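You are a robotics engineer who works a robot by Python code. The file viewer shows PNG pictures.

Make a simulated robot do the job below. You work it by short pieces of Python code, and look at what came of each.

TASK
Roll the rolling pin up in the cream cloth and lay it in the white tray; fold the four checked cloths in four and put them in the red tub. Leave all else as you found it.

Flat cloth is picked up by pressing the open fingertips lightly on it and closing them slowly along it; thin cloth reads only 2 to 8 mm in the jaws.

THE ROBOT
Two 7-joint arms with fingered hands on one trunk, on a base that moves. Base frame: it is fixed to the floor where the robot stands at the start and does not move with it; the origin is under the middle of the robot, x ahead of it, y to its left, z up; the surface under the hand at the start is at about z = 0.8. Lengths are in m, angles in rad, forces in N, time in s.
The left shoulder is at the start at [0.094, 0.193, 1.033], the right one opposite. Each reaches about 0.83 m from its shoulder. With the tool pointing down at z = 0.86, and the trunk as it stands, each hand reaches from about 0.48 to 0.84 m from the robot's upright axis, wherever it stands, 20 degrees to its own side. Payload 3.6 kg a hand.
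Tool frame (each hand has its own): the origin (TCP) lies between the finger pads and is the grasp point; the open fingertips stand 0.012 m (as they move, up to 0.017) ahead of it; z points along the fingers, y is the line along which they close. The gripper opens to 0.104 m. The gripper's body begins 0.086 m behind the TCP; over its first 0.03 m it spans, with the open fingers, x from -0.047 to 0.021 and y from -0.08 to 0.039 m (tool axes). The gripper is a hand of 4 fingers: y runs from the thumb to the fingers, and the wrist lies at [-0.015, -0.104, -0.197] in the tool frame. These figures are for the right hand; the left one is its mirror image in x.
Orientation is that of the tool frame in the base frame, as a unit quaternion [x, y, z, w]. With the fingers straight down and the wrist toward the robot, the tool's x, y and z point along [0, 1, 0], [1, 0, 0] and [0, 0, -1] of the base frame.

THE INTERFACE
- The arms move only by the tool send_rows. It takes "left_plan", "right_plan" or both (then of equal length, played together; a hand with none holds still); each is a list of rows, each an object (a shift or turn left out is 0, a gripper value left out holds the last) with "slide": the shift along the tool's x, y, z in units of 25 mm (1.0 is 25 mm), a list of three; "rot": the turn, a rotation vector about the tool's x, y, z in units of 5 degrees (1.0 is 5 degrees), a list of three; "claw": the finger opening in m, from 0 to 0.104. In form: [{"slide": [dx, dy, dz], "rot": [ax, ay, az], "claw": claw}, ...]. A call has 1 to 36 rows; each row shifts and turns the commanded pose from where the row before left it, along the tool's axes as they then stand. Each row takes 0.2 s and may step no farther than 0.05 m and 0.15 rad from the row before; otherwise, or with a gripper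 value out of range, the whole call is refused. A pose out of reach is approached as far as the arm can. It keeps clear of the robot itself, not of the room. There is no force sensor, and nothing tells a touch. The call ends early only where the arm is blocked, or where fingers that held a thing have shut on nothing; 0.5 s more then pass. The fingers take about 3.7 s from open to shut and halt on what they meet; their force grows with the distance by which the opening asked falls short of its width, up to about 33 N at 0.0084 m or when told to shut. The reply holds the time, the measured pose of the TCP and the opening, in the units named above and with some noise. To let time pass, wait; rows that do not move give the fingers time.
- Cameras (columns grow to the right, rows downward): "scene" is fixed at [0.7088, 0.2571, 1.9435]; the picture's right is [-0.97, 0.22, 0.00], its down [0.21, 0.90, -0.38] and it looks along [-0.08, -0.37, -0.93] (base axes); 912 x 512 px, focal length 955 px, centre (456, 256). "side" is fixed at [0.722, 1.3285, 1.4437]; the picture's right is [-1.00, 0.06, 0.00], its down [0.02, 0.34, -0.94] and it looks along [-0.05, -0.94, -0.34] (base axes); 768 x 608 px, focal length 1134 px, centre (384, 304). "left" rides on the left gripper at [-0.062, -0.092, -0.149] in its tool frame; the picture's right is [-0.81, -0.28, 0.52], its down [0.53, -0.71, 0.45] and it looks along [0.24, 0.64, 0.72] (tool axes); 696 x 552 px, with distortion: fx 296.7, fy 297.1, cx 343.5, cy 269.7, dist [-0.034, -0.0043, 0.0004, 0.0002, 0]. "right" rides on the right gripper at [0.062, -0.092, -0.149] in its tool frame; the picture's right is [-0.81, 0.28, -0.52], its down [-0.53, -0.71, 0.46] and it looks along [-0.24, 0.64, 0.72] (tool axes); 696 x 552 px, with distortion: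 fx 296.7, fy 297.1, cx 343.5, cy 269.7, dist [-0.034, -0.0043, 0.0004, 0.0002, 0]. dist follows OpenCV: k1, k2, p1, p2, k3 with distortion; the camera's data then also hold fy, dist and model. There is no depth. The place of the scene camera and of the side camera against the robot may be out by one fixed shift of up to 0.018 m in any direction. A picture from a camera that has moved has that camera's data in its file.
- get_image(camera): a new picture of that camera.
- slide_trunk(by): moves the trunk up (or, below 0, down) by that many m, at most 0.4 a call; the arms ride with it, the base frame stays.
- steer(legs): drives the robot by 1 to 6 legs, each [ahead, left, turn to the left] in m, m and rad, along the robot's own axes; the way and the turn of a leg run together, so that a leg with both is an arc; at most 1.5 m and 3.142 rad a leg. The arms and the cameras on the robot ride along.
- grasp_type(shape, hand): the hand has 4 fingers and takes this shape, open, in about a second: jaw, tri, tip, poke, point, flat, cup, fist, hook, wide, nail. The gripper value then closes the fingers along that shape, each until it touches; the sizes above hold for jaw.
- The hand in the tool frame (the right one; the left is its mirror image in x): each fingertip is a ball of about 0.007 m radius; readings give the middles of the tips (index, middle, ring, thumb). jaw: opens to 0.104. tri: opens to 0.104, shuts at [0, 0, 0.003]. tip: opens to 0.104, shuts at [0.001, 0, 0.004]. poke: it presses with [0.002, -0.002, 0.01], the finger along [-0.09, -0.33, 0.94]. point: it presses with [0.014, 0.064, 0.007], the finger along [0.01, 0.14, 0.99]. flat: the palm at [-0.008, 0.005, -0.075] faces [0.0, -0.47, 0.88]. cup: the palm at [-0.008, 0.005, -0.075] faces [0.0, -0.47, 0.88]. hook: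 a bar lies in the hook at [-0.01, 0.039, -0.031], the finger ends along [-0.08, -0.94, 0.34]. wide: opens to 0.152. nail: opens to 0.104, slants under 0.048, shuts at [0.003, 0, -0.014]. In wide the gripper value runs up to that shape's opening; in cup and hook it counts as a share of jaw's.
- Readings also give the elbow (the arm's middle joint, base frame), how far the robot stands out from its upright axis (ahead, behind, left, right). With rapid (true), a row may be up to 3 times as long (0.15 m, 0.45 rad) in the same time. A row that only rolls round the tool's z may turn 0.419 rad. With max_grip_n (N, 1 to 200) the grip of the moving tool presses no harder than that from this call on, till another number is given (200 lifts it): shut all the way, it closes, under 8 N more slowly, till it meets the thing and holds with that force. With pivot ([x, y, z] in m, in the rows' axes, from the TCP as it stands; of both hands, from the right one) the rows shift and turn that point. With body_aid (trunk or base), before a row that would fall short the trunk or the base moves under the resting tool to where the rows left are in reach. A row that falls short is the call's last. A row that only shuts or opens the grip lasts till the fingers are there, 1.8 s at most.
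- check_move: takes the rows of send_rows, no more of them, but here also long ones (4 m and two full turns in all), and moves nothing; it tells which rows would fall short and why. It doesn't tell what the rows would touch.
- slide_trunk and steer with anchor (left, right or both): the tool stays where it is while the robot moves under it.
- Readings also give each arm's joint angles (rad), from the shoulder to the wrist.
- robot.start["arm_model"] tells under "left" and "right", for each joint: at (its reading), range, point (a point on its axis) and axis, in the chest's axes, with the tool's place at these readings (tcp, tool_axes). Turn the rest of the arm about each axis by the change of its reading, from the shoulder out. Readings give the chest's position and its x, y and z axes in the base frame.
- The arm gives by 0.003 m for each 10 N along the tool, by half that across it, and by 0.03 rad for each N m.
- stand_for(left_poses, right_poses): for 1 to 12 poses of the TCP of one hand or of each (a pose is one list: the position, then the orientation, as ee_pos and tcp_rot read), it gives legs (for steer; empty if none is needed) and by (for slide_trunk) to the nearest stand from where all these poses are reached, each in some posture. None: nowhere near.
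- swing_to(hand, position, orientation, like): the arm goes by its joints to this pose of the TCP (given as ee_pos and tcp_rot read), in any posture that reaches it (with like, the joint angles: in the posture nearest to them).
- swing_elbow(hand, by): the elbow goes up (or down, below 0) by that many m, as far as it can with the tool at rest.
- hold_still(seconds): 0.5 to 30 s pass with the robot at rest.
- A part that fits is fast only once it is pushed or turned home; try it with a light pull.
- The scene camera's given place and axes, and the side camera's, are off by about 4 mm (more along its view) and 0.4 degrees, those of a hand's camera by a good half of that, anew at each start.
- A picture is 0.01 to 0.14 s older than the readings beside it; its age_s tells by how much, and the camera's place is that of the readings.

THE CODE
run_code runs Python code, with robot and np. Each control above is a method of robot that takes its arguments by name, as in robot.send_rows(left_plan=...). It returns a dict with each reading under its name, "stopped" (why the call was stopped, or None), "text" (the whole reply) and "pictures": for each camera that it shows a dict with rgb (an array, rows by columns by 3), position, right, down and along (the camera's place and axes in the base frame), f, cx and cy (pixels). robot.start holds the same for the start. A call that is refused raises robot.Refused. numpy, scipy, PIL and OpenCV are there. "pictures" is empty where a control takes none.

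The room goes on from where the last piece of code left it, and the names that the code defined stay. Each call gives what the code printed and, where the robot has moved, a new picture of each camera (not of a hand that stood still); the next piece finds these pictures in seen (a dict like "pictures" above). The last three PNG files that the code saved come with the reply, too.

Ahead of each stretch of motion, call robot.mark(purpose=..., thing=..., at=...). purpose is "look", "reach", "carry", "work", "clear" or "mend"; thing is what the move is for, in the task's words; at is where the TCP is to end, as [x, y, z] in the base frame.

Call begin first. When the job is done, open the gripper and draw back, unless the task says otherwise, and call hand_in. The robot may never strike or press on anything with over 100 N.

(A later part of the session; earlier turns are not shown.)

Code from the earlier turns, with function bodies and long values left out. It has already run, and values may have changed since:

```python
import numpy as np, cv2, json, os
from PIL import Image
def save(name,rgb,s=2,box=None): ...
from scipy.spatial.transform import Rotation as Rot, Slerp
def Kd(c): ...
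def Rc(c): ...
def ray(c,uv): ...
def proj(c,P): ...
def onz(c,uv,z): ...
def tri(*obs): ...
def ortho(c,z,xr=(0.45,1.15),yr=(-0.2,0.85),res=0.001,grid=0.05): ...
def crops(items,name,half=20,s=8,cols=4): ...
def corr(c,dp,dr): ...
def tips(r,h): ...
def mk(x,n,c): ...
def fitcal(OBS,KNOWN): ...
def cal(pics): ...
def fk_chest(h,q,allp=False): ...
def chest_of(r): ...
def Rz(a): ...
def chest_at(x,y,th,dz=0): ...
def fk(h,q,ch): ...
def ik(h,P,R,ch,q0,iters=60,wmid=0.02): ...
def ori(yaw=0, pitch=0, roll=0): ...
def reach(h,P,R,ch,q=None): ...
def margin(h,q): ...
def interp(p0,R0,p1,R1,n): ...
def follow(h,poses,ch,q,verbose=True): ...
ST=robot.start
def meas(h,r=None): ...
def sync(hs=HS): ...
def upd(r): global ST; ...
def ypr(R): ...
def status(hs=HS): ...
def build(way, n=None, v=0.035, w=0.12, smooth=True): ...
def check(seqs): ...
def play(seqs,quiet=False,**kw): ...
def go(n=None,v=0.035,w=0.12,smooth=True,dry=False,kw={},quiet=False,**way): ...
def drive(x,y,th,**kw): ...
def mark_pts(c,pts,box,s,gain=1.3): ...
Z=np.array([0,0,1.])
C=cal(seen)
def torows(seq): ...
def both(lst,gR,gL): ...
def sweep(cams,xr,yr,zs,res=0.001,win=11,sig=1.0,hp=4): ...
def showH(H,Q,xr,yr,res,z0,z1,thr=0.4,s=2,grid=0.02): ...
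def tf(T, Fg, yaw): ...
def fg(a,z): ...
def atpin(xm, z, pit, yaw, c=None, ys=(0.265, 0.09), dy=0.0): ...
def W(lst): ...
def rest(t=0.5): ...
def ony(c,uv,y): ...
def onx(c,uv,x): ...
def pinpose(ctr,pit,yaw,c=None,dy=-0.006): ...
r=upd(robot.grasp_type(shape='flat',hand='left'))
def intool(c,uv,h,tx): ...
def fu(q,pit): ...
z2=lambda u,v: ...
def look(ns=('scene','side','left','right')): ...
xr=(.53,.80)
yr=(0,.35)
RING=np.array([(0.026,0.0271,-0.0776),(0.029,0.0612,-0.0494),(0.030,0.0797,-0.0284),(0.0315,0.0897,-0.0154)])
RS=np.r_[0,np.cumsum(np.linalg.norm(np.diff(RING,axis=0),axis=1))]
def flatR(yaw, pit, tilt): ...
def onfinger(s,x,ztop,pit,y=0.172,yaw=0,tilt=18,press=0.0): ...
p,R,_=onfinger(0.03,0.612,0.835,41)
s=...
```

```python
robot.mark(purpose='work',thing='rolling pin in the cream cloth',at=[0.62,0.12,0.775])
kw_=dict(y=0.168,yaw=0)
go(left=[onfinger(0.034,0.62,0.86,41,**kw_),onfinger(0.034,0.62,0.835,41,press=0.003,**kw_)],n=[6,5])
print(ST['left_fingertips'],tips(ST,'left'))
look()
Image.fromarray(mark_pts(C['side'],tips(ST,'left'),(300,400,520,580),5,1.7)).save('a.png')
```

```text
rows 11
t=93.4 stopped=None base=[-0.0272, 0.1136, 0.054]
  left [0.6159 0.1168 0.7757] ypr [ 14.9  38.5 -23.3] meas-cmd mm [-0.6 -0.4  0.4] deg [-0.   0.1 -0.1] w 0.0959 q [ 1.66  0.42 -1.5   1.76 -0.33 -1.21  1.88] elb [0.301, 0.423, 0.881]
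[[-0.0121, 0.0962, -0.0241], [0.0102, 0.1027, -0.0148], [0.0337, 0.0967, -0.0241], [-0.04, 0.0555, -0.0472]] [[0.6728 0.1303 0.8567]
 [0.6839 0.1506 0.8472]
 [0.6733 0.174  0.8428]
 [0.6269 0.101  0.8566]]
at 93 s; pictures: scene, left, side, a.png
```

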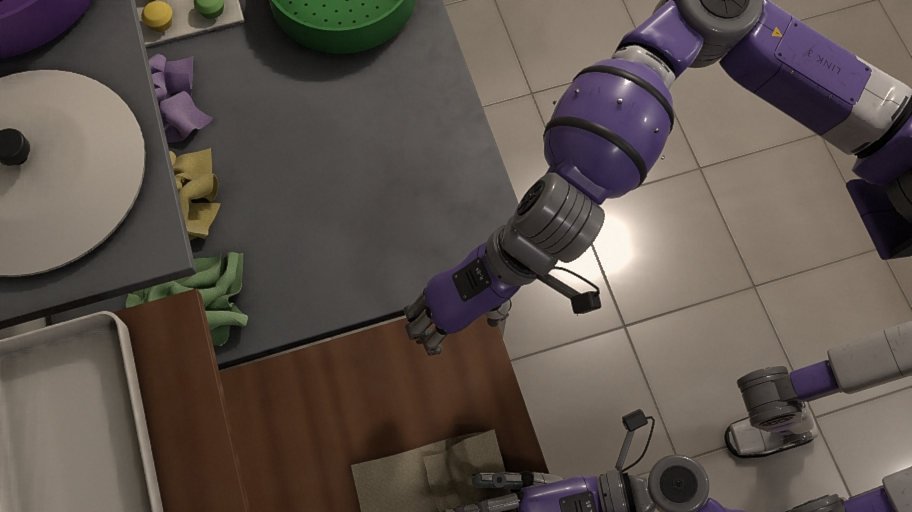

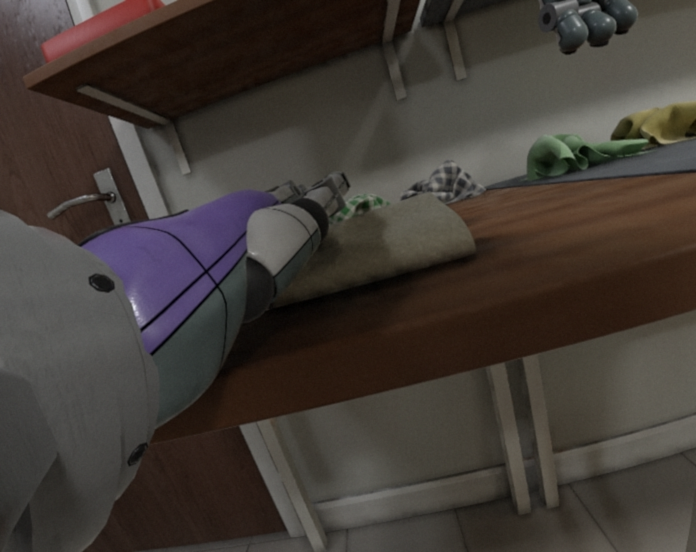

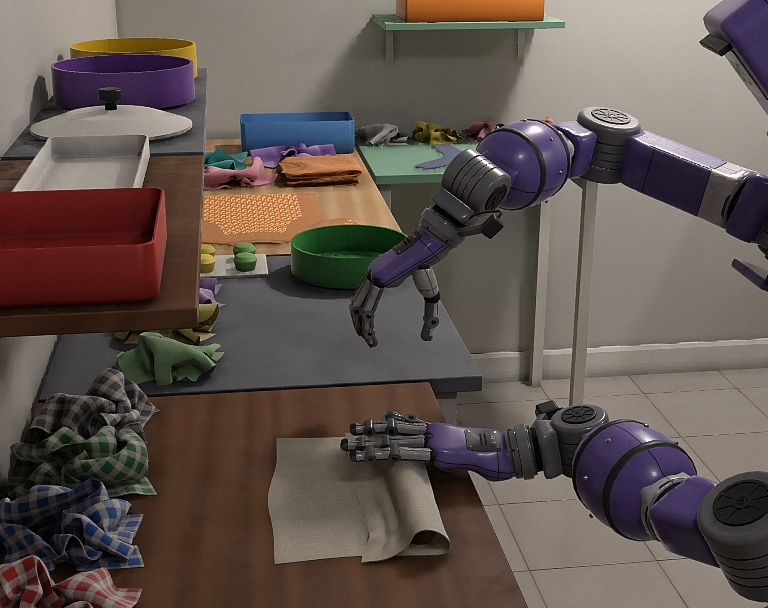

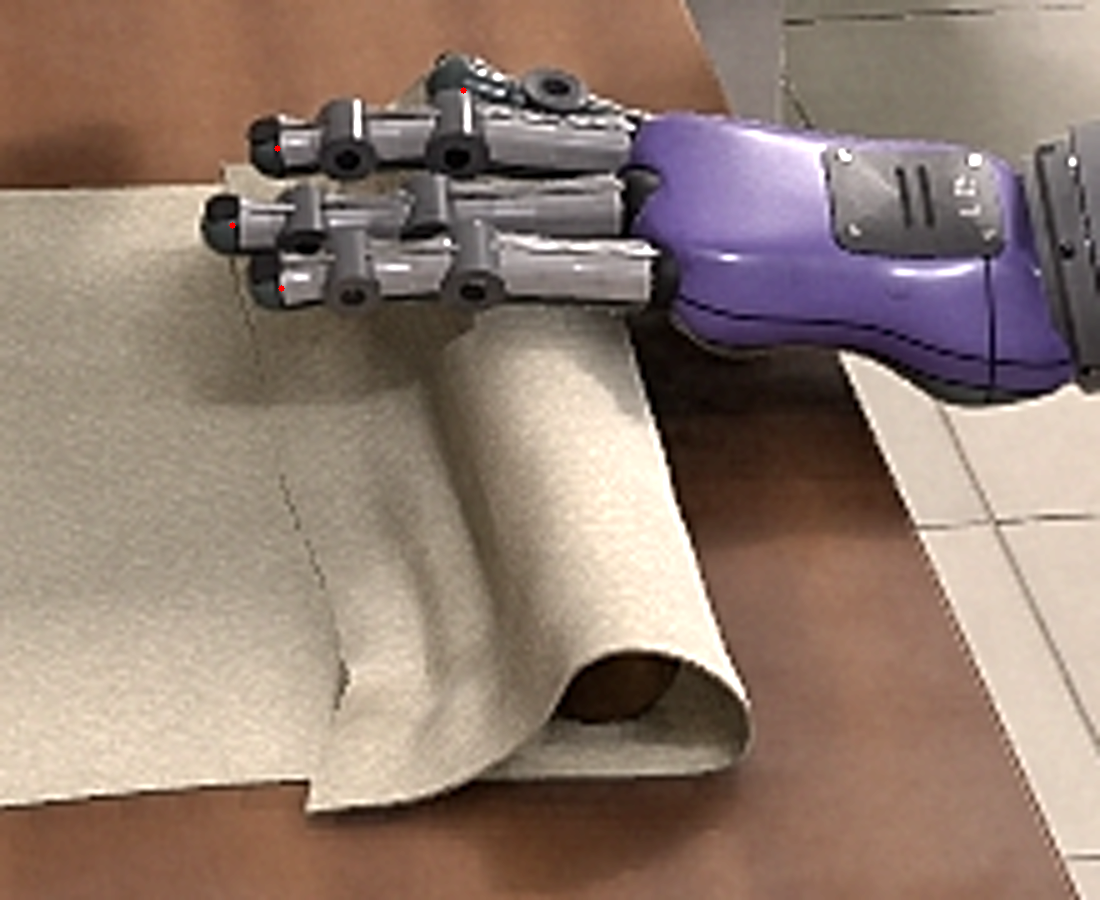

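```python
def stroke(s0,s1,x0,z0,z1,p0,p1,press=0.004,y0=0.168,slope=0.0,n=8,yaw=0):
    L=[]
    for f in np.linspace(0,1,n+1)[1:]:
        s_=s0+(s1-s0)*f;d=s0-s_
        L.append(onfinger(s_,x0+d,z0+(z1-z0)*f,p0+(p1-p0)*f,y=y0+slope*d*2,yaw=yaw,press=press))
    return L
go(left=stroke(0.034,0.072,0.62,0.835,0.835,41,42,press=0.004,slope=0.05),n=[1]*8)
print(ST['left_fingertips'])
look()
Image.fromarray(mark_pts(C['side'],None,(320,400,540,580),5,1.7)).save('a.png')
Image.fromarray(mark_pts(C['right'],None,(0,80,320,360),3,1.8)).save('b.png')
```

```text
rows 8
t=95.4 stopped=None base=[-0.0271, 0.1136, 0.054]
  left [0.5423 0.1125 0.7779] ypr [ 16.1  39.6 -24. ] meas-cmd mm [ 0.2 -0.2  0.5] deg [-0.3 -0.2  0.2] w 0.0959 q [ 1.58  0.47 -1.55  2.01 -0.44 -1.43  1.87] elb [0.283, 0.435, 0.864]
[[-0.0121, 0.0962, -0.0241], [0.0102, 0.1027, -0.0148], [0.0337, 0.0967, -0.0241], [-0.04, 0.0555, -0.0472]]
at 95 s; pictures: scene, left, side, a.png, b.png
```

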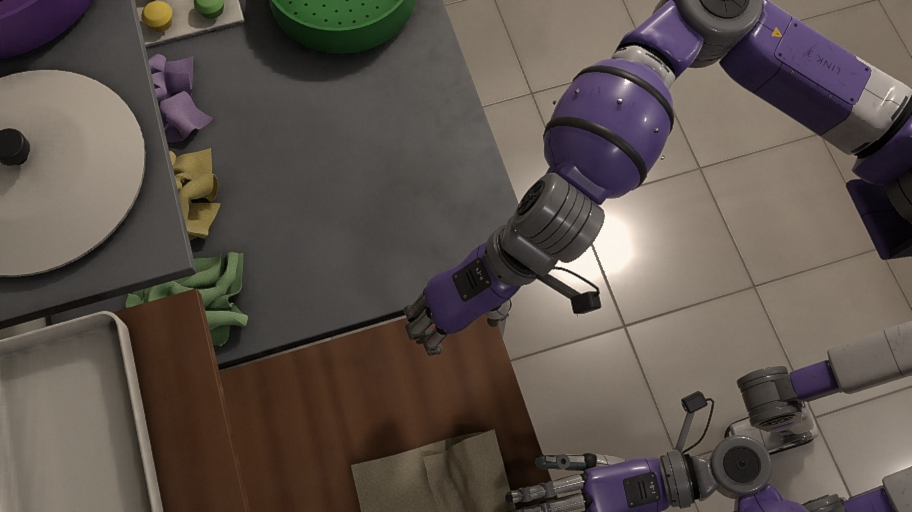

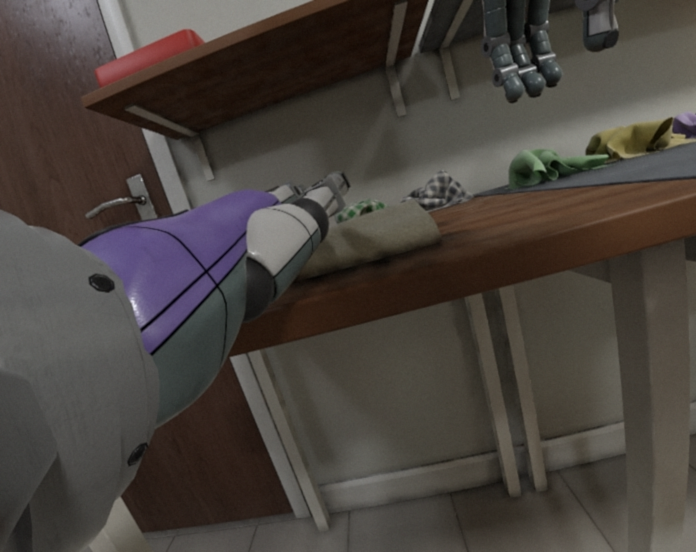

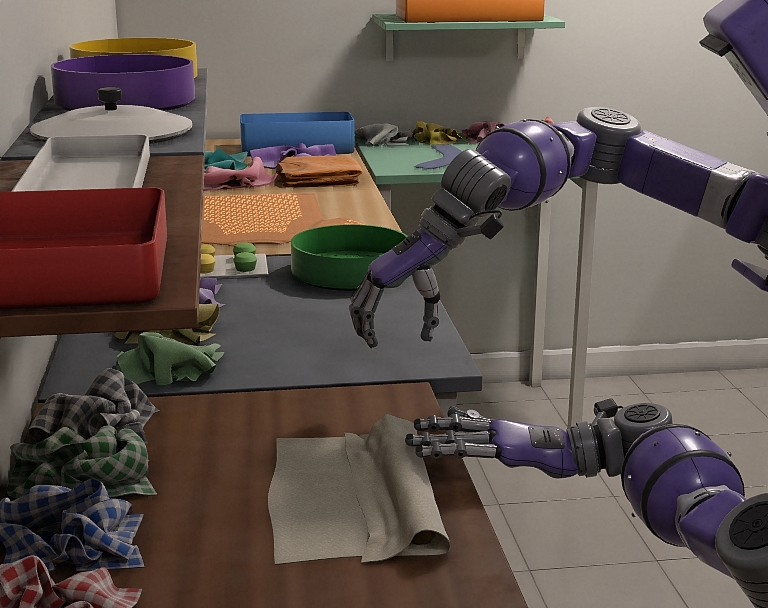

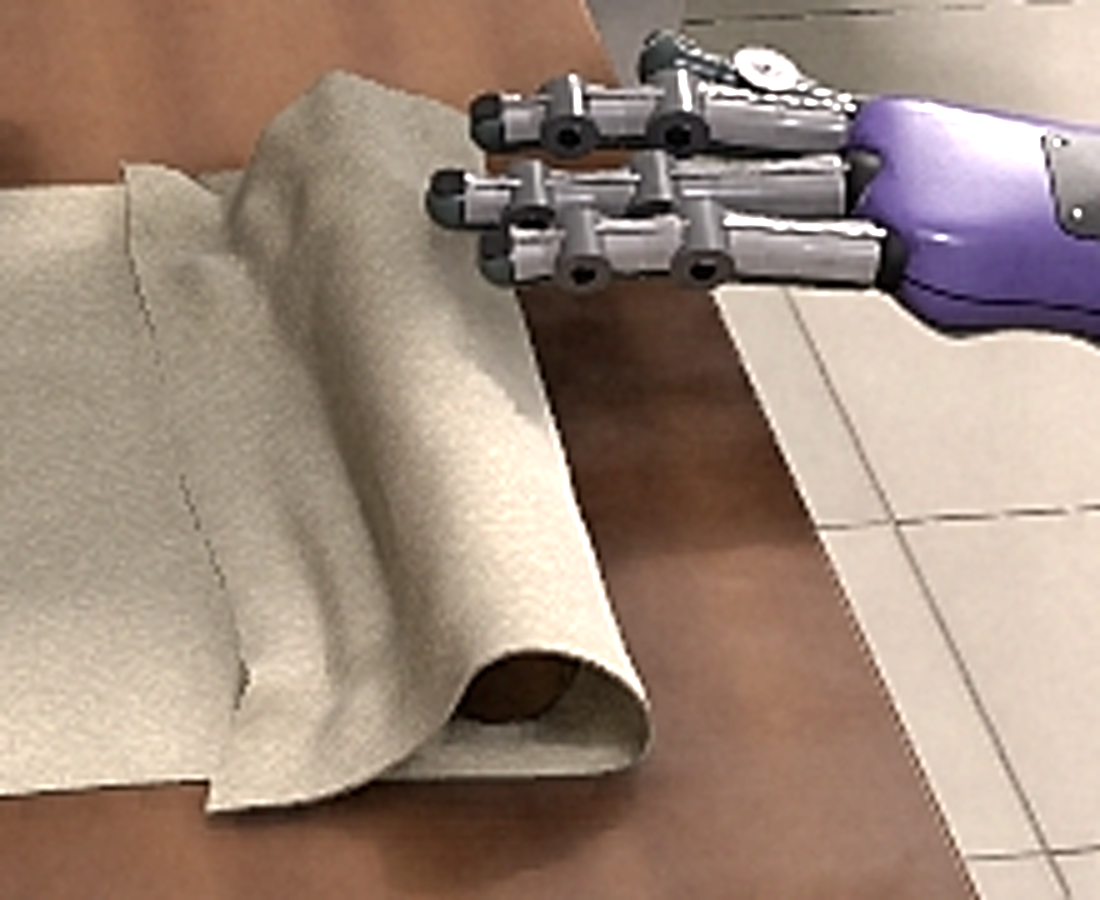

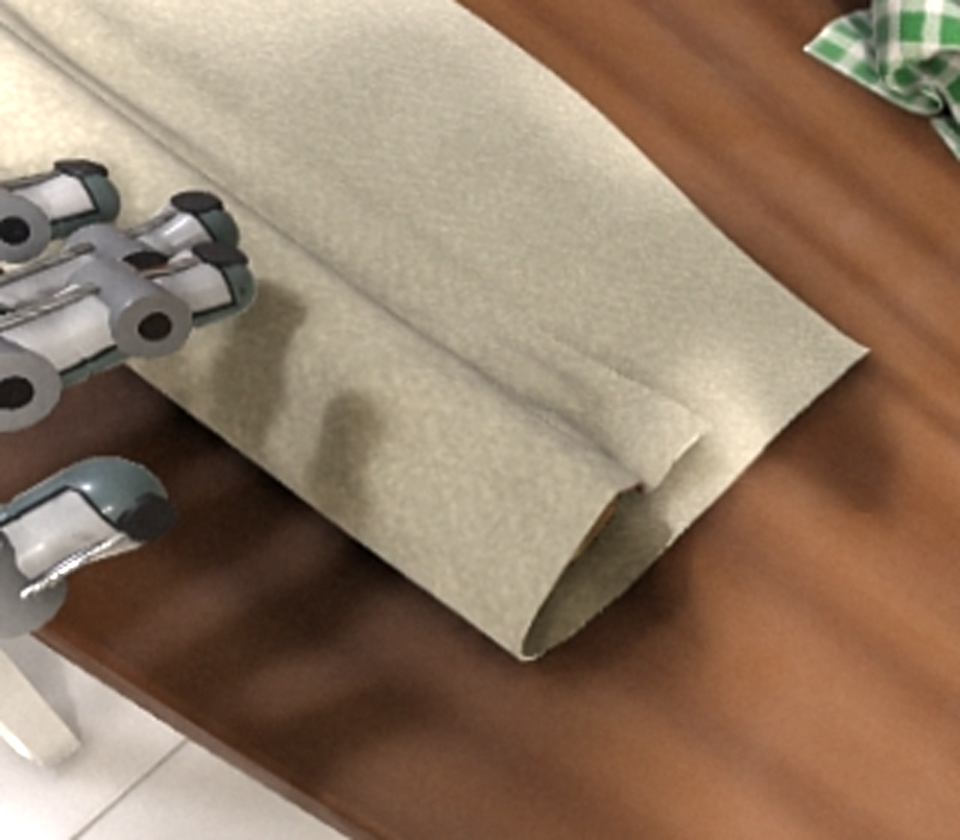

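```python
z2=lambda u,v:(320+(u+.5)/5-.5,400+(v+.5)/5-.5)
for n,uv,tx in[('ring tip',(502,258),0.0337),('ring DIP',(582,272),0.039),('ring PIP',(705,270),0.036),('ring MCP',(888,262),0.026),('mid tip',(452,197),0.010),('mid DIP',(528,208),0.017),('mid PIP',(652,196),0.017)]:
    q=intool(C['side'],z2(*uv),'left',tx);print(n,q,fu(q,41))
print([fu(t,41) for t in ST['left_fingertips']])
print('top left',ony(C['side'],z2(535,650),0.312),ony(C['side'],z2(505,722),0.296),'top right',ony(C['side'],z2(333,72),0.046))
```

```text
ring tip [ 0.0337  0.0984 -0.0234] [0.0589 0.0823]
ring DIP [ 0.039   0.0852 -0.0356] [0.0409 0.0828]
ring PIP [ 0.036   0.0613 -0.0524] [0.0119 0.0798]
ring MCP [ 0.026   0.0219 -0.0754] [-0.033   0.0713]
mid tip [ 0.01    0.1032 -0.0143] [0.0685 0.0785]
mid DIP [ 0.017   0.0923 -0.0278] [0.0514 0.0816]
mid PIP [ 0.017   0.0728 -0.0493] [0.0226 0.085 ]
[array([0.0568, 0.0813]), array([0.0678, 0.0785]), array([0.0572, 0.0816]), array([0.0109, 0.072 ])]
top left [0.6047 0.312  0.8286] [0.6092 0.296  0.8016] top right [0.6308 0.046  0.8353]
at 95 s; pictures: none, as the robot has not moved
```

```python
RING=np.array([(0.026,0.0235,-0.076),(0.031,0.061,-0.0524),(0.033,0.0845,-0.036),(0.0337,0.0967,-0.0241)])
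RS=np.r_[0,np.cumsum(np.linalg.norm(np.diff(RING,axis=0),axis=1))]
def onfinger(s,x,ztop,pit,y=0.172,yaw=0,tilt=12,press=0.0):
    q=np.array([np.interp(s,RS,RING[:,i]) for i in range(3)]);R=flatR(yaw,pit,tilt)
    return (np.array([x,y,ztop+0.007-press])-R@q,R,None)
robot.mark(purpose='mend',thing='rolling pin in the cream cloth',at=[0.61,0.12,0.765])
go(left=[onfinger(0.06,0.605,0.845,38,y=0.168),onfinger(0.040,0.62,0.842,36,y=0.168),onfinger(0.040,0.62,0.832,36,press=0.005,y=0.168)],n=[3,2,4])
print(ST['left_fingertips'],tips(ST,'left'))
look()
Image.fromarray(mark_pts(C['side'],None,(300,400,520,580),5,1.7)).save('a.png')
```

```text
rows 9
t=97.7 stopped=None base=[-0.0272, 0.1136, 0.054]
  left [0.6066 0.1218 0.768 ] ypr [  8.5  35.6 -14.5] meas-cmd mm [ 0.6 -0.2  3.9] deg [ 0.2 -0.5 -0. ] w 0.0959 q [ 1.68  0.43 -1.51  1.79 -0.21 -1.24  1.74] elb [0.304, 0.426, 0.888]
[[-0.0121, 0.0962, -0.0241], [0.0104, 0.1036, -0.0159], [0.0337, 0.0967, -0.0241], [-0.04, 0.0555, -0.0472]] [[0.6696 0.1254 0.8454]
 [0.6805 0.147  0.8387]
 [0.6701 0.1703 0.8364]
 [0.6231 0.0971 0.8456]]
at 98 s; pictures: scene, left, side, a.png
```

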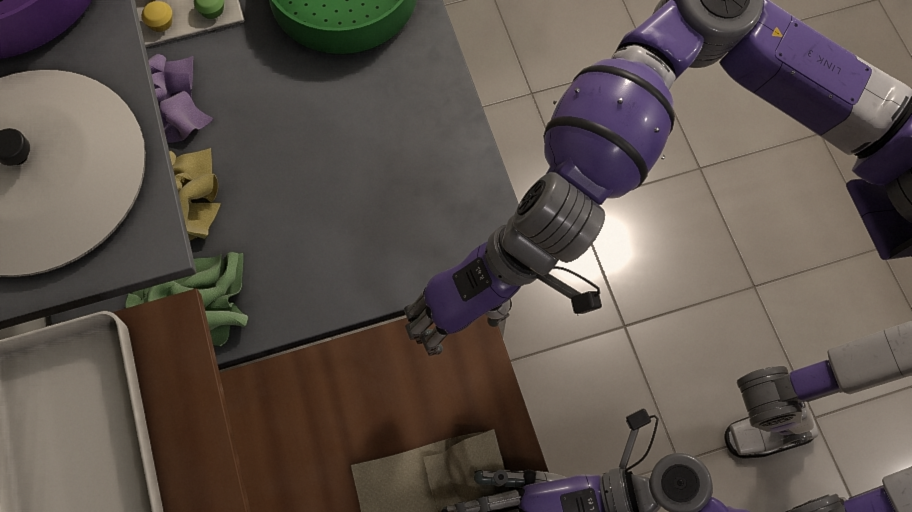

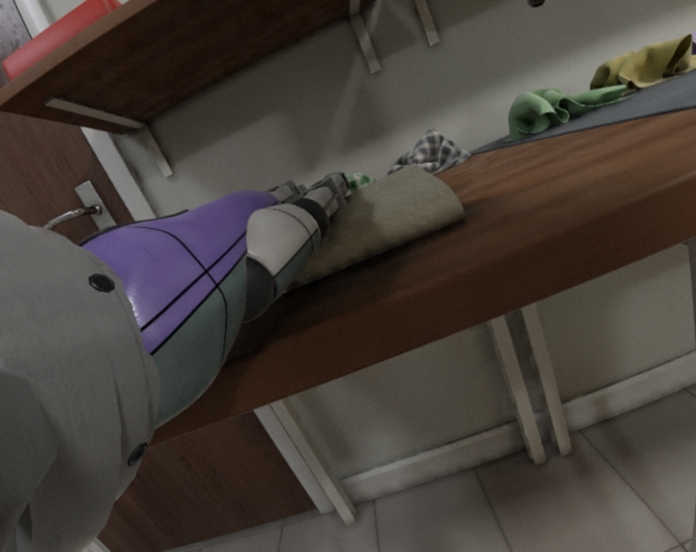

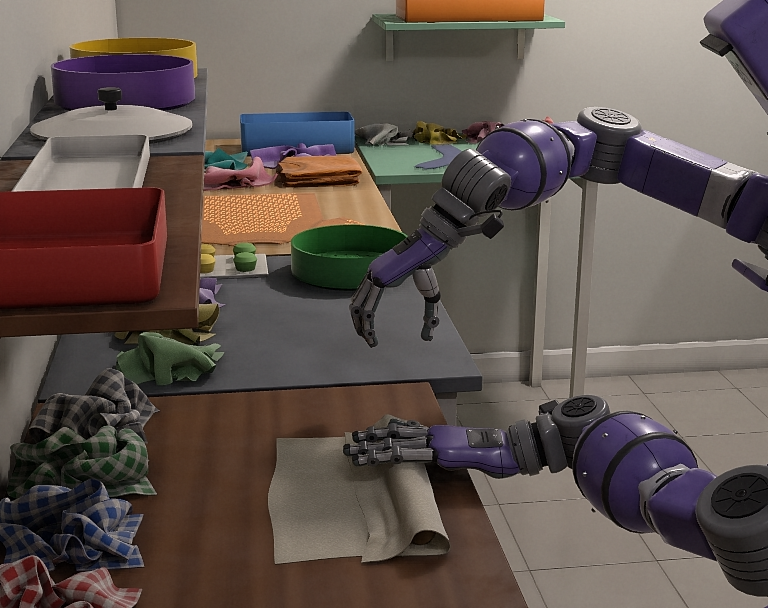

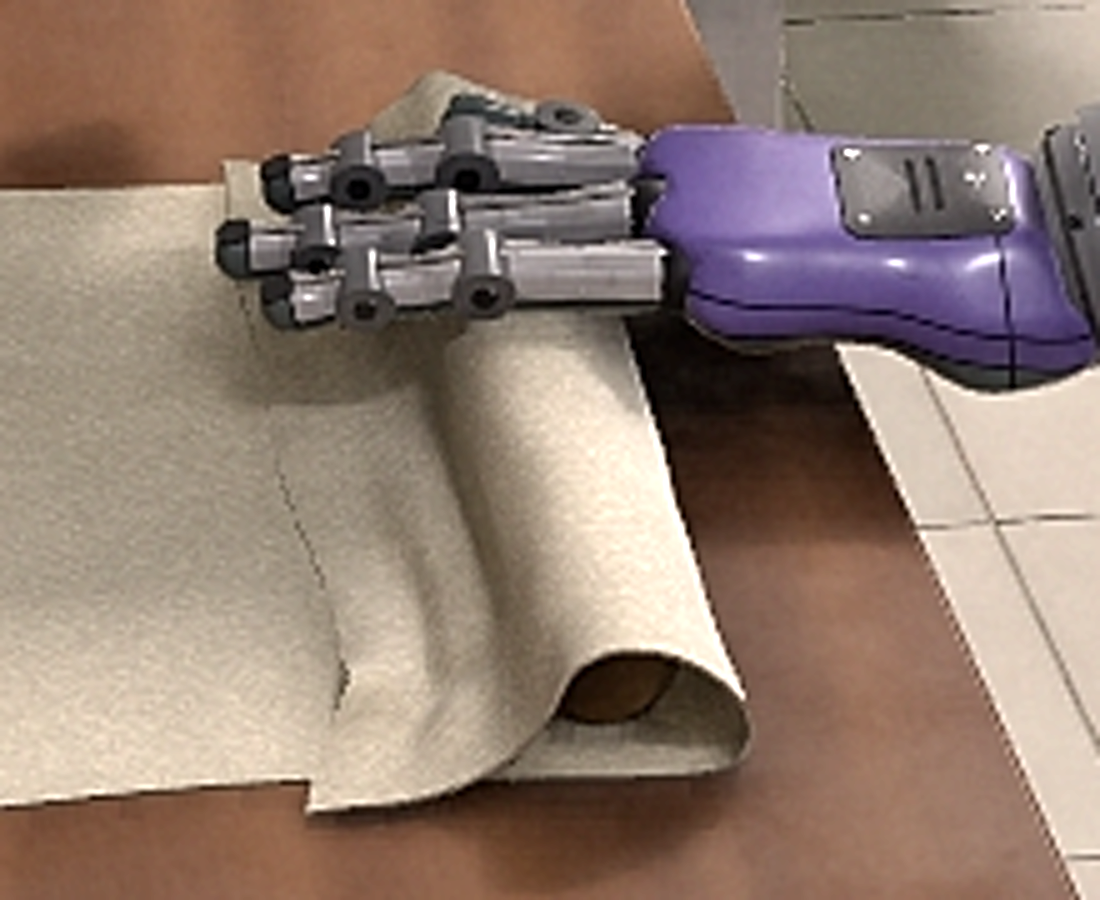

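```python
robot.mark(purpose='work',thing='rolling pin in the cream cloth',at=[0.535,0.12,0.765])
go(left=stroke(0.040,0.076,0.62,0.832,0.832,36,37,press=0.005,slope=0.05),n=[1]*8)
print(ST['left_fingertips'])
look()
Image.fromarray(mark_pts(C['side'],None,(320,400,540,580),5,1.7)).save('a.png')
Image.fromarray(mark_pts(C['right'],None,(0,80,320,360),3,1.8)).save('b.png')
```

```text
rows 8
t=100.1 stopped=None base=[-0.0272, 0.1136, 0.054]
  left [0.5356 0.1151 0.7668] ypr [  8.6  36.8 -14.7] meas-cmd mm [ 0.1 -0.4  3.4] deg [ 0.3 -0.7 -0.2] w 0.0959 q [ 1.61  0.47 -1.56  2.02 -0.32 -1.44  1.75] elb [0.288, 0.4351, 0.87]
[[-0.0121, 0.0962, -0.0241], [0.0113, 0.1061, -0.0186], [0.033, 0.0982, -0.0265], [-0.04, 0.0555, -0.0472]]
at 100 s; pictures: scene, left, side, a.png, b.png
```

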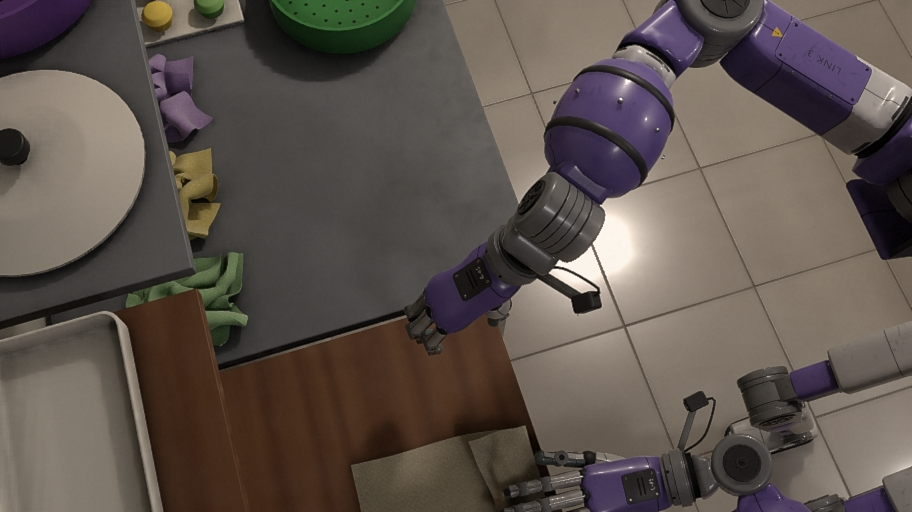

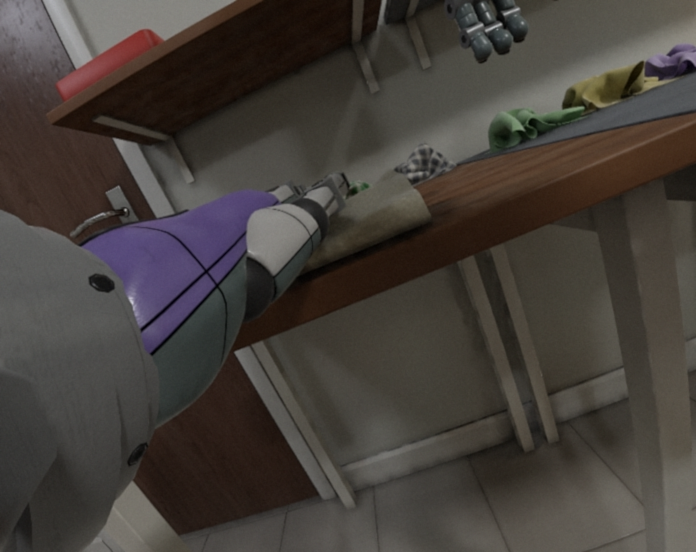

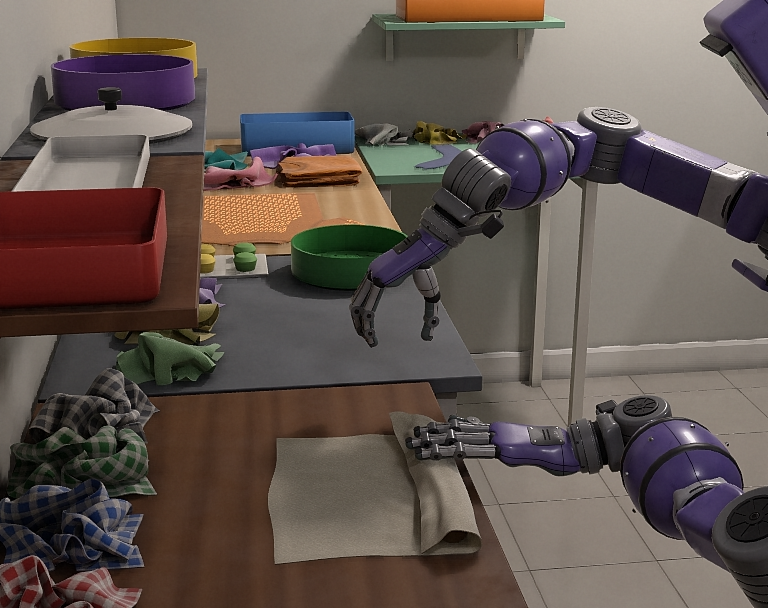

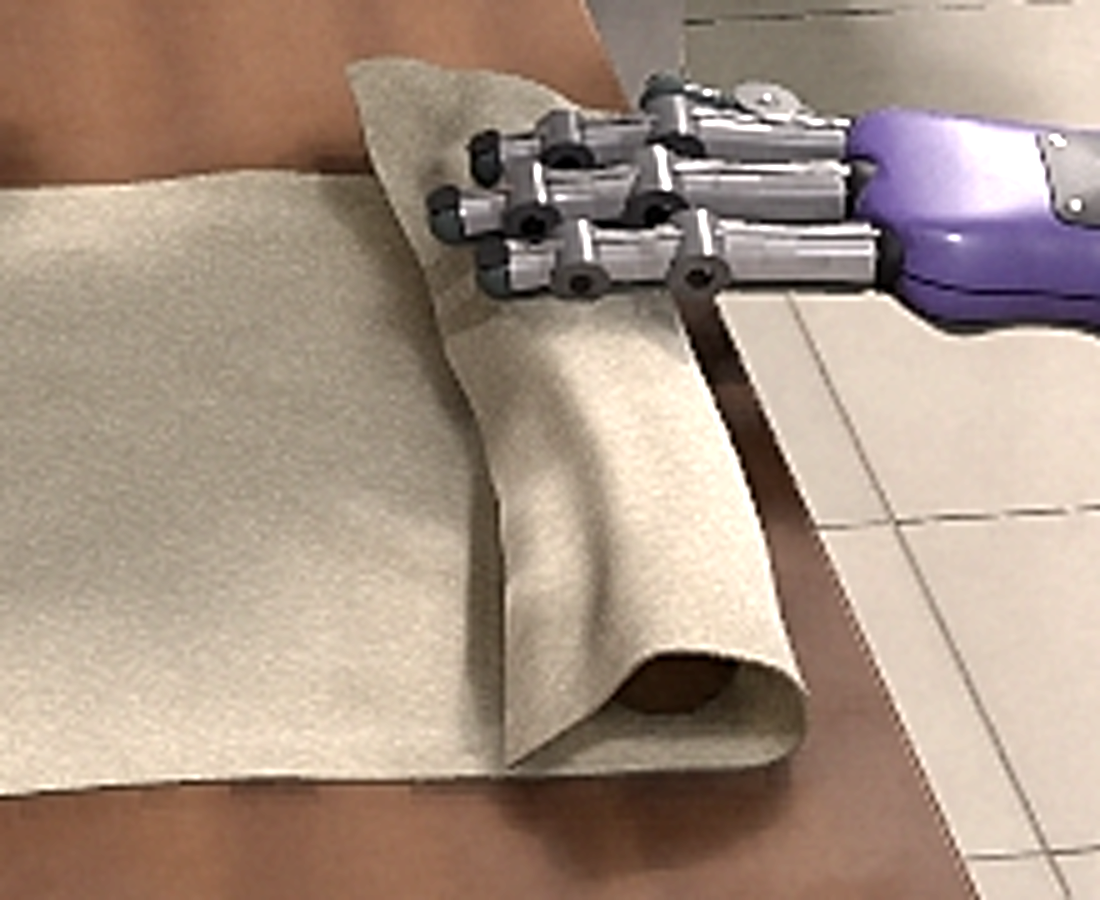

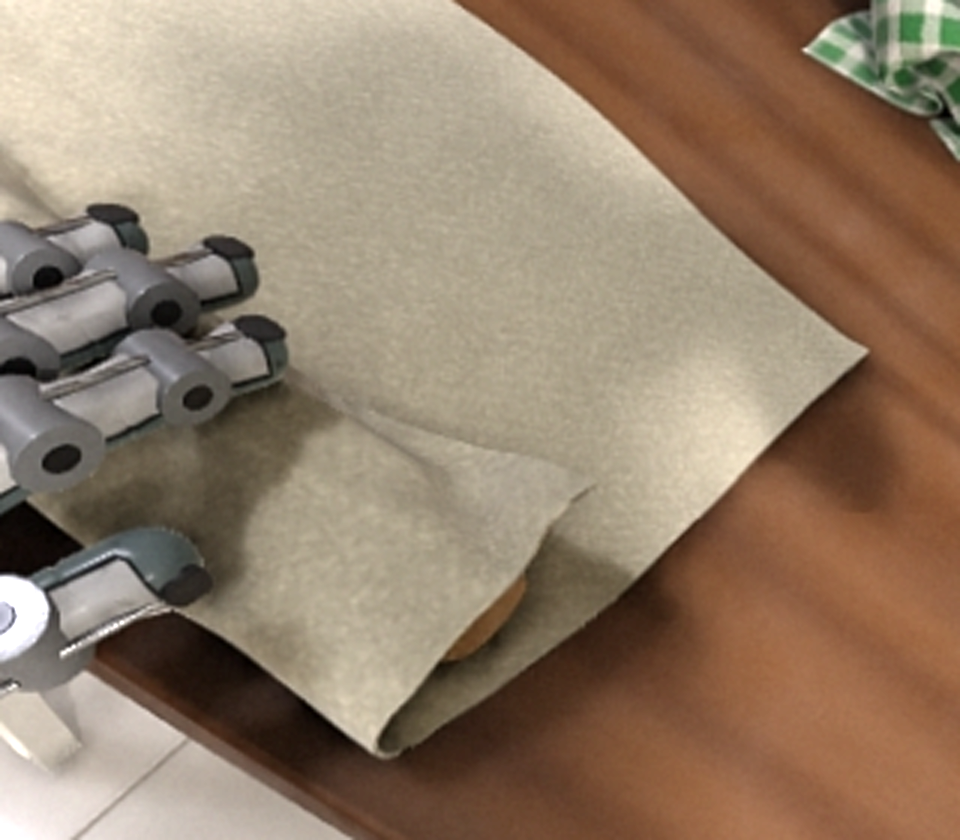

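```python
z2=lambda u,v:(320+(u+.5)/5-.5,400+(v+.5)/5-.5)
print('left end',ony(C['side'],z2(675,712),0.296),'edge L',ony(C['side'],z2(508,766),0.318))
print('right corner',tri((C['side'],z2(346,67)),(C['right'],(596/3,80+485/3)),(C['scene'],(469,440))))
# draw a trial pin over the pictures
def drawpin(c,a,b,box,s,r=0.0155,gain=1.7):
    im=mark_pts(c,None,box,s,gain);a=np.array(a);b=np.array(b);d=(b-a)/np.linalg.norm(b-a);e1=np.cross(d,Z);e1/=np.linalg.norm(e1);e2=np.cross(d,e1)
    for e in(a,b):
        P=[e+r*(np.cos(t)*e1+np.sin(t)*e2) for t in np.linspace(0,2*np.pi,40)]
        uv=((proj(c,P)-box[:2]+.5)*s).astype(np.int32);cv2.polylines(im,[uv],False,(255,0,0),1)
    return im
a=(0.573,0.293,0.817);b=(0.595,0.048,0.817)
Image.fromarray(np.hstack([drawpin(C['side'],a,b,(380,400,500,570),5),drawpin(C['right'],a,b,(80,180,250,350),5)])).save('a.png')
```

```text
left end [0.573  0.296  0.8027] edge L [0.6106 0.318  0.8047]
right corner (array([0.6281, 0.0517, 0.8394]), array([0.0002, 0.0003, 0.0002]))
at 100 s; pictures: a.png
```

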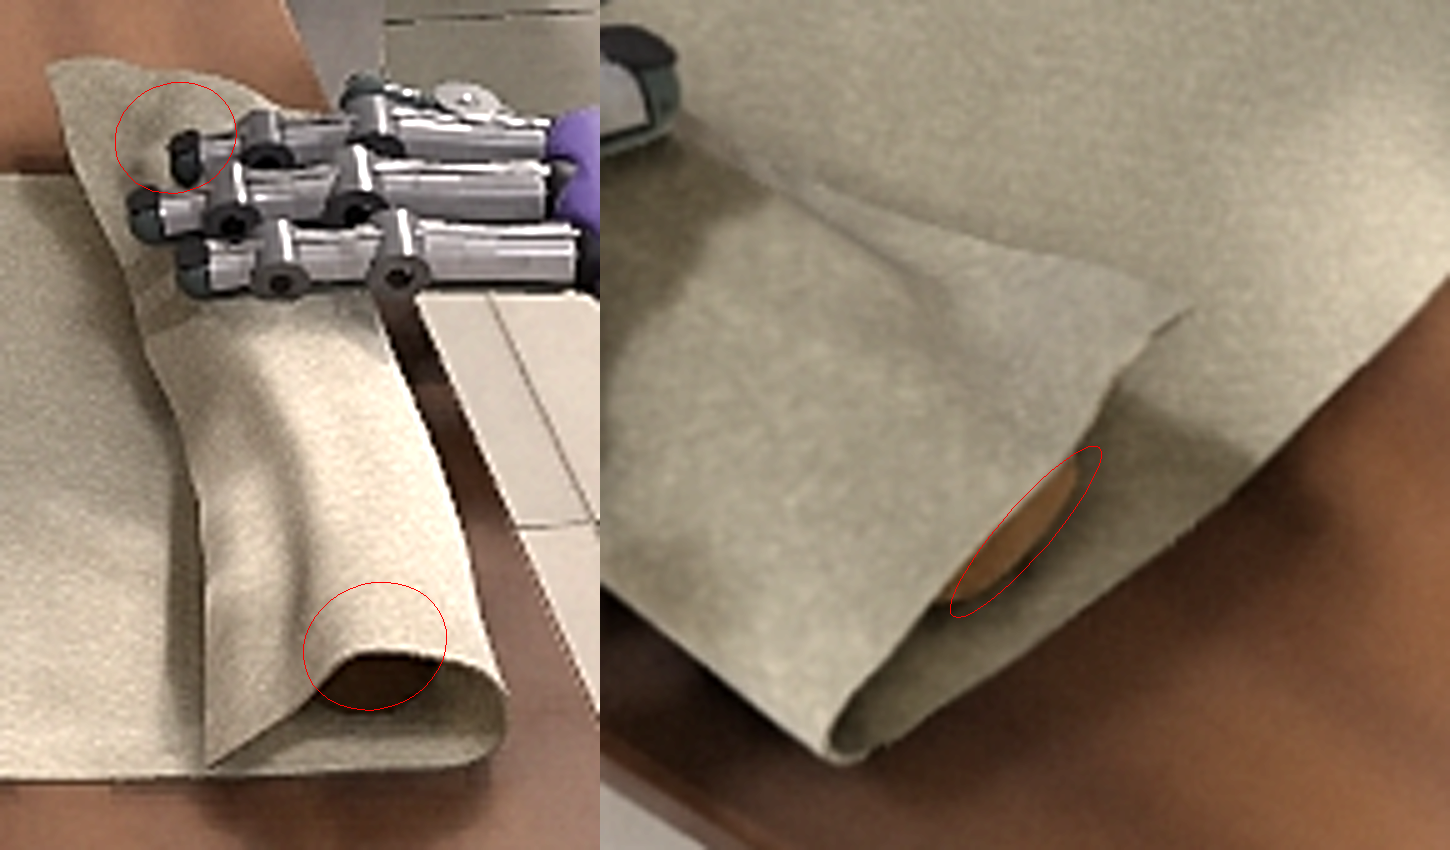

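```python
Fd=Rz(np.radians(5))@np.array([1.,0,0])
pc=np.array([0.584,0.158,0.817])
def guide(d,phi,r,pit=-10,op=0.052,yaw=5):
    a=np.radians(phi);Fg=pc+Fd*(d-r*np.sin(a))+Z*(-r*np.cos(a));R=ori(yaw,pit)
    return (Fg-R@np.array([0,op/2+0.0075,0.004]),R,op)
robot.mark(purpose='work',thing='rolling pin in the cream cloth',at=list(guide(0,245,0.0265)[0]))
Lw=[onfinger(0.077,0.584,0.837,37,y=0.166),onfinger(0.078,0.5745,0.837,37,y=0.268),onfinger(0.078,0.5745,0.832,37,y=0.268,press=0.004),(None,),(None,)]
Rw=[((0.606,-0.04,0.902),None),((0.585,0.09,0.90),ori(6,-6),0.052),guide(0,200,0.05),guide(0,220,0.028),guide(0,245,0.0265)]
s=go(left=Lw,right=Rw,n=[2,6,4,3,2],dry=True)
play(s)
look()
Image.fromarray(mark_pts(C['side'],tips(ST,'right'),(340,400,540,580),5,1.7)).save('a.png')
```

```text
rows 17 every row is in reach
left fingertips at the last pose, as now bent (base frame): [[0.586, 0.223, 0.843], [0.597, 0.246, 0.839], [0.588, 0.268, 0.835], [0.541, 0.194, 0.843]]
right fingertips at the last pose, as now bent (base frame): [[0.61, 0.166, 0.828], [0.612, 0.149, 0.828], [0.614, 0.134, 0.832], [0.539, 0.153, 0.842]]
rows 17
t=104.3 stopped=None base=[-0.0272, 0.1136, 0.054]
  left [0.5238 0.2188 0.7666] ypr [  8.7  36.5 -14.8] meas-cmd mm [-0.2 -0.3  2. ] deg [ 0.2 -0.4 -0.1] w 0.0959 q [ 1.59  0.82 -1.55  2.19 -0.34 -1.27  1.81] elb [0.233, 0.526, 0.899]
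  right [0.5744 0.1573 0.8382] ypr [  5.  -10.    0.2] meas-cmd mm [-1.4  0.   0.2] deg [ 0.2  0.  -0.1] w 0.0521 q [ 2.44  0.28 -1.86  1.48 -1.76  1.19 -1.9 ] elb [0.378, -0.118, 1.099]
at 105 s; pictures: scene, right, left, side, a.png
```

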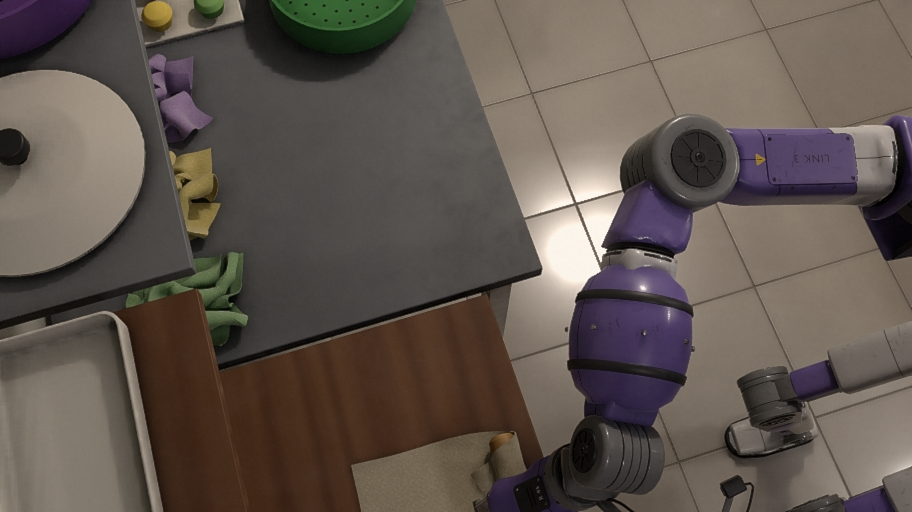

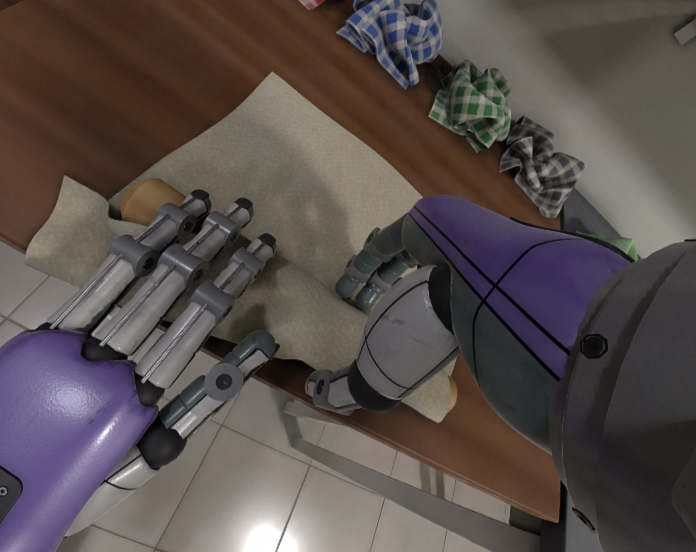

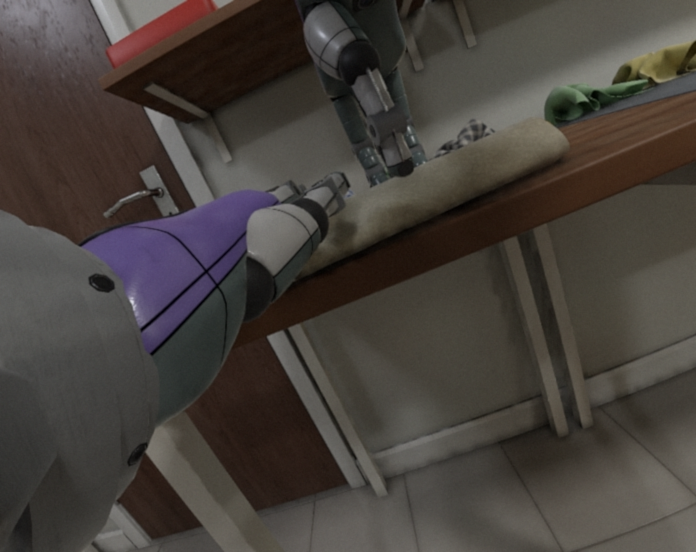

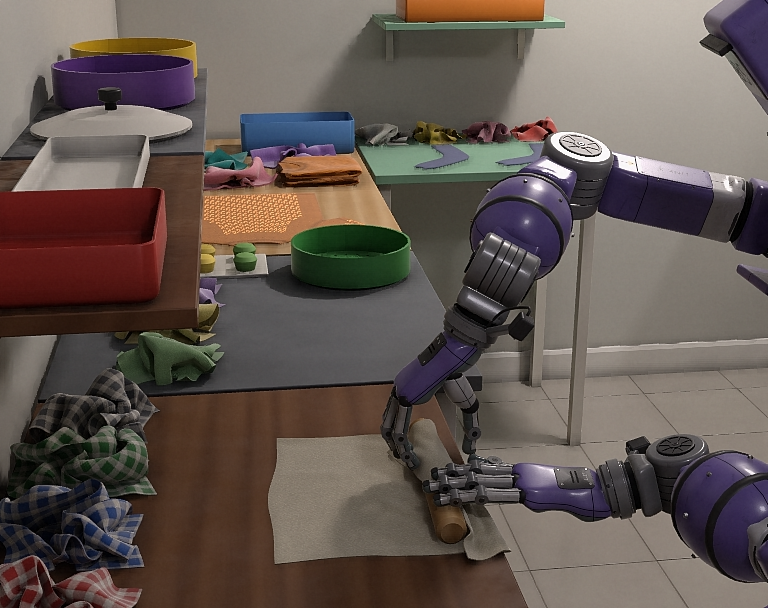

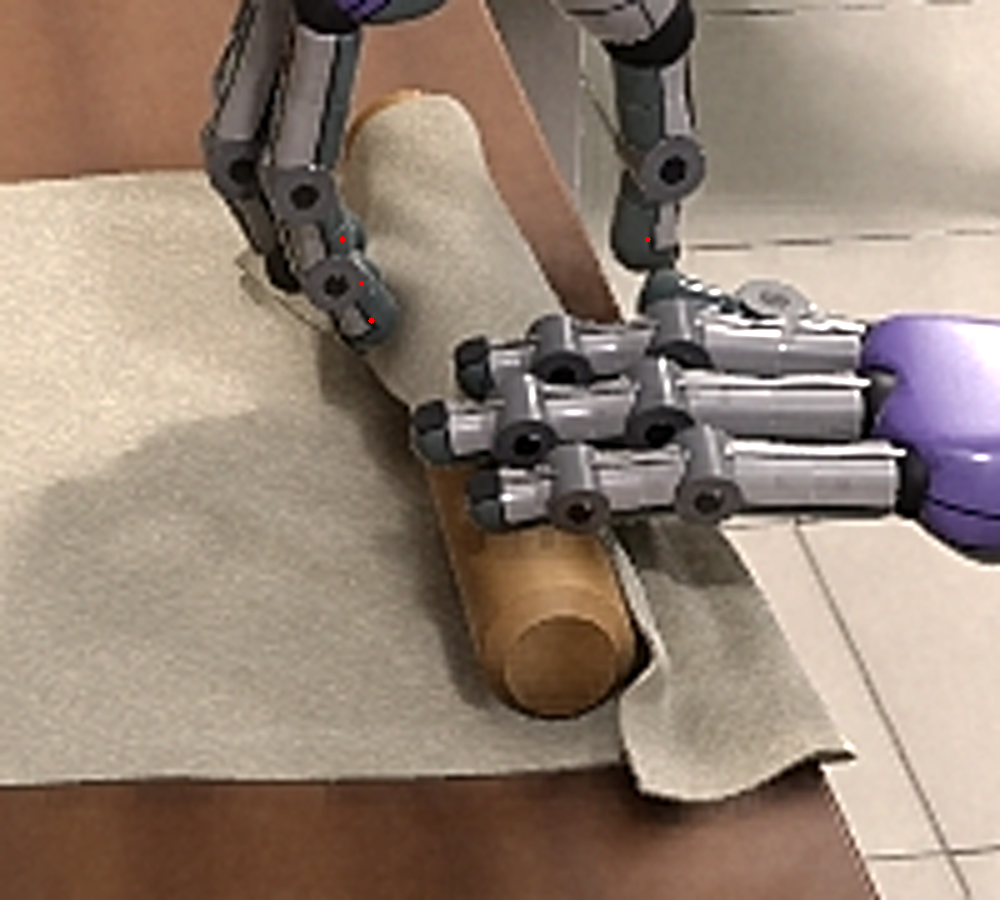

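```python
status()
look()
Image.fromarray(mark_pts(C['right'],None,(0,120,480,470),3,1.6)).save('a.png')
Image.fromarray(np.hstack([mark_pts(C['scene'],None,(430,402,560,512),6,1.8),mark_pts(C['side'],None,(380,400,510,510),6,1.7)])).save('b.png')
Image.fromarray(mark_pts(C['left'],None,(260,60,600,300),4,1.6)).save('c.png')
```

```text
t=104.3 stopped=None base=[-0.0272, 0.1136, 0.054]
  left [0.5238 0.2188 0.7666] ypr [  8.7  36.5 -14.8] meas-cmd mm [-0.2 -0.3  2. ] deg [ 0.2 -0.4 -0.1] w 0.0959 q [ 1.59  0.82 -1.55  2.19 -0.34 -1.27  1.81] elb [0.233, 0.526, 0.899]
  right [0.5744 0.1573 0.8382] ypr [  5.  -10.    0.2] meas-cmd mm [-1.4  0.   0.2] deg [ 0.2  0.  -0.1] w 0.0521 q [ 2.44  0.28 -1.86  1.48 -1.76  1.19 -1.9 ] elb [0.378, -0.118, 1.099]
at 105 s; pictures: a.png, b.png, c.png
```

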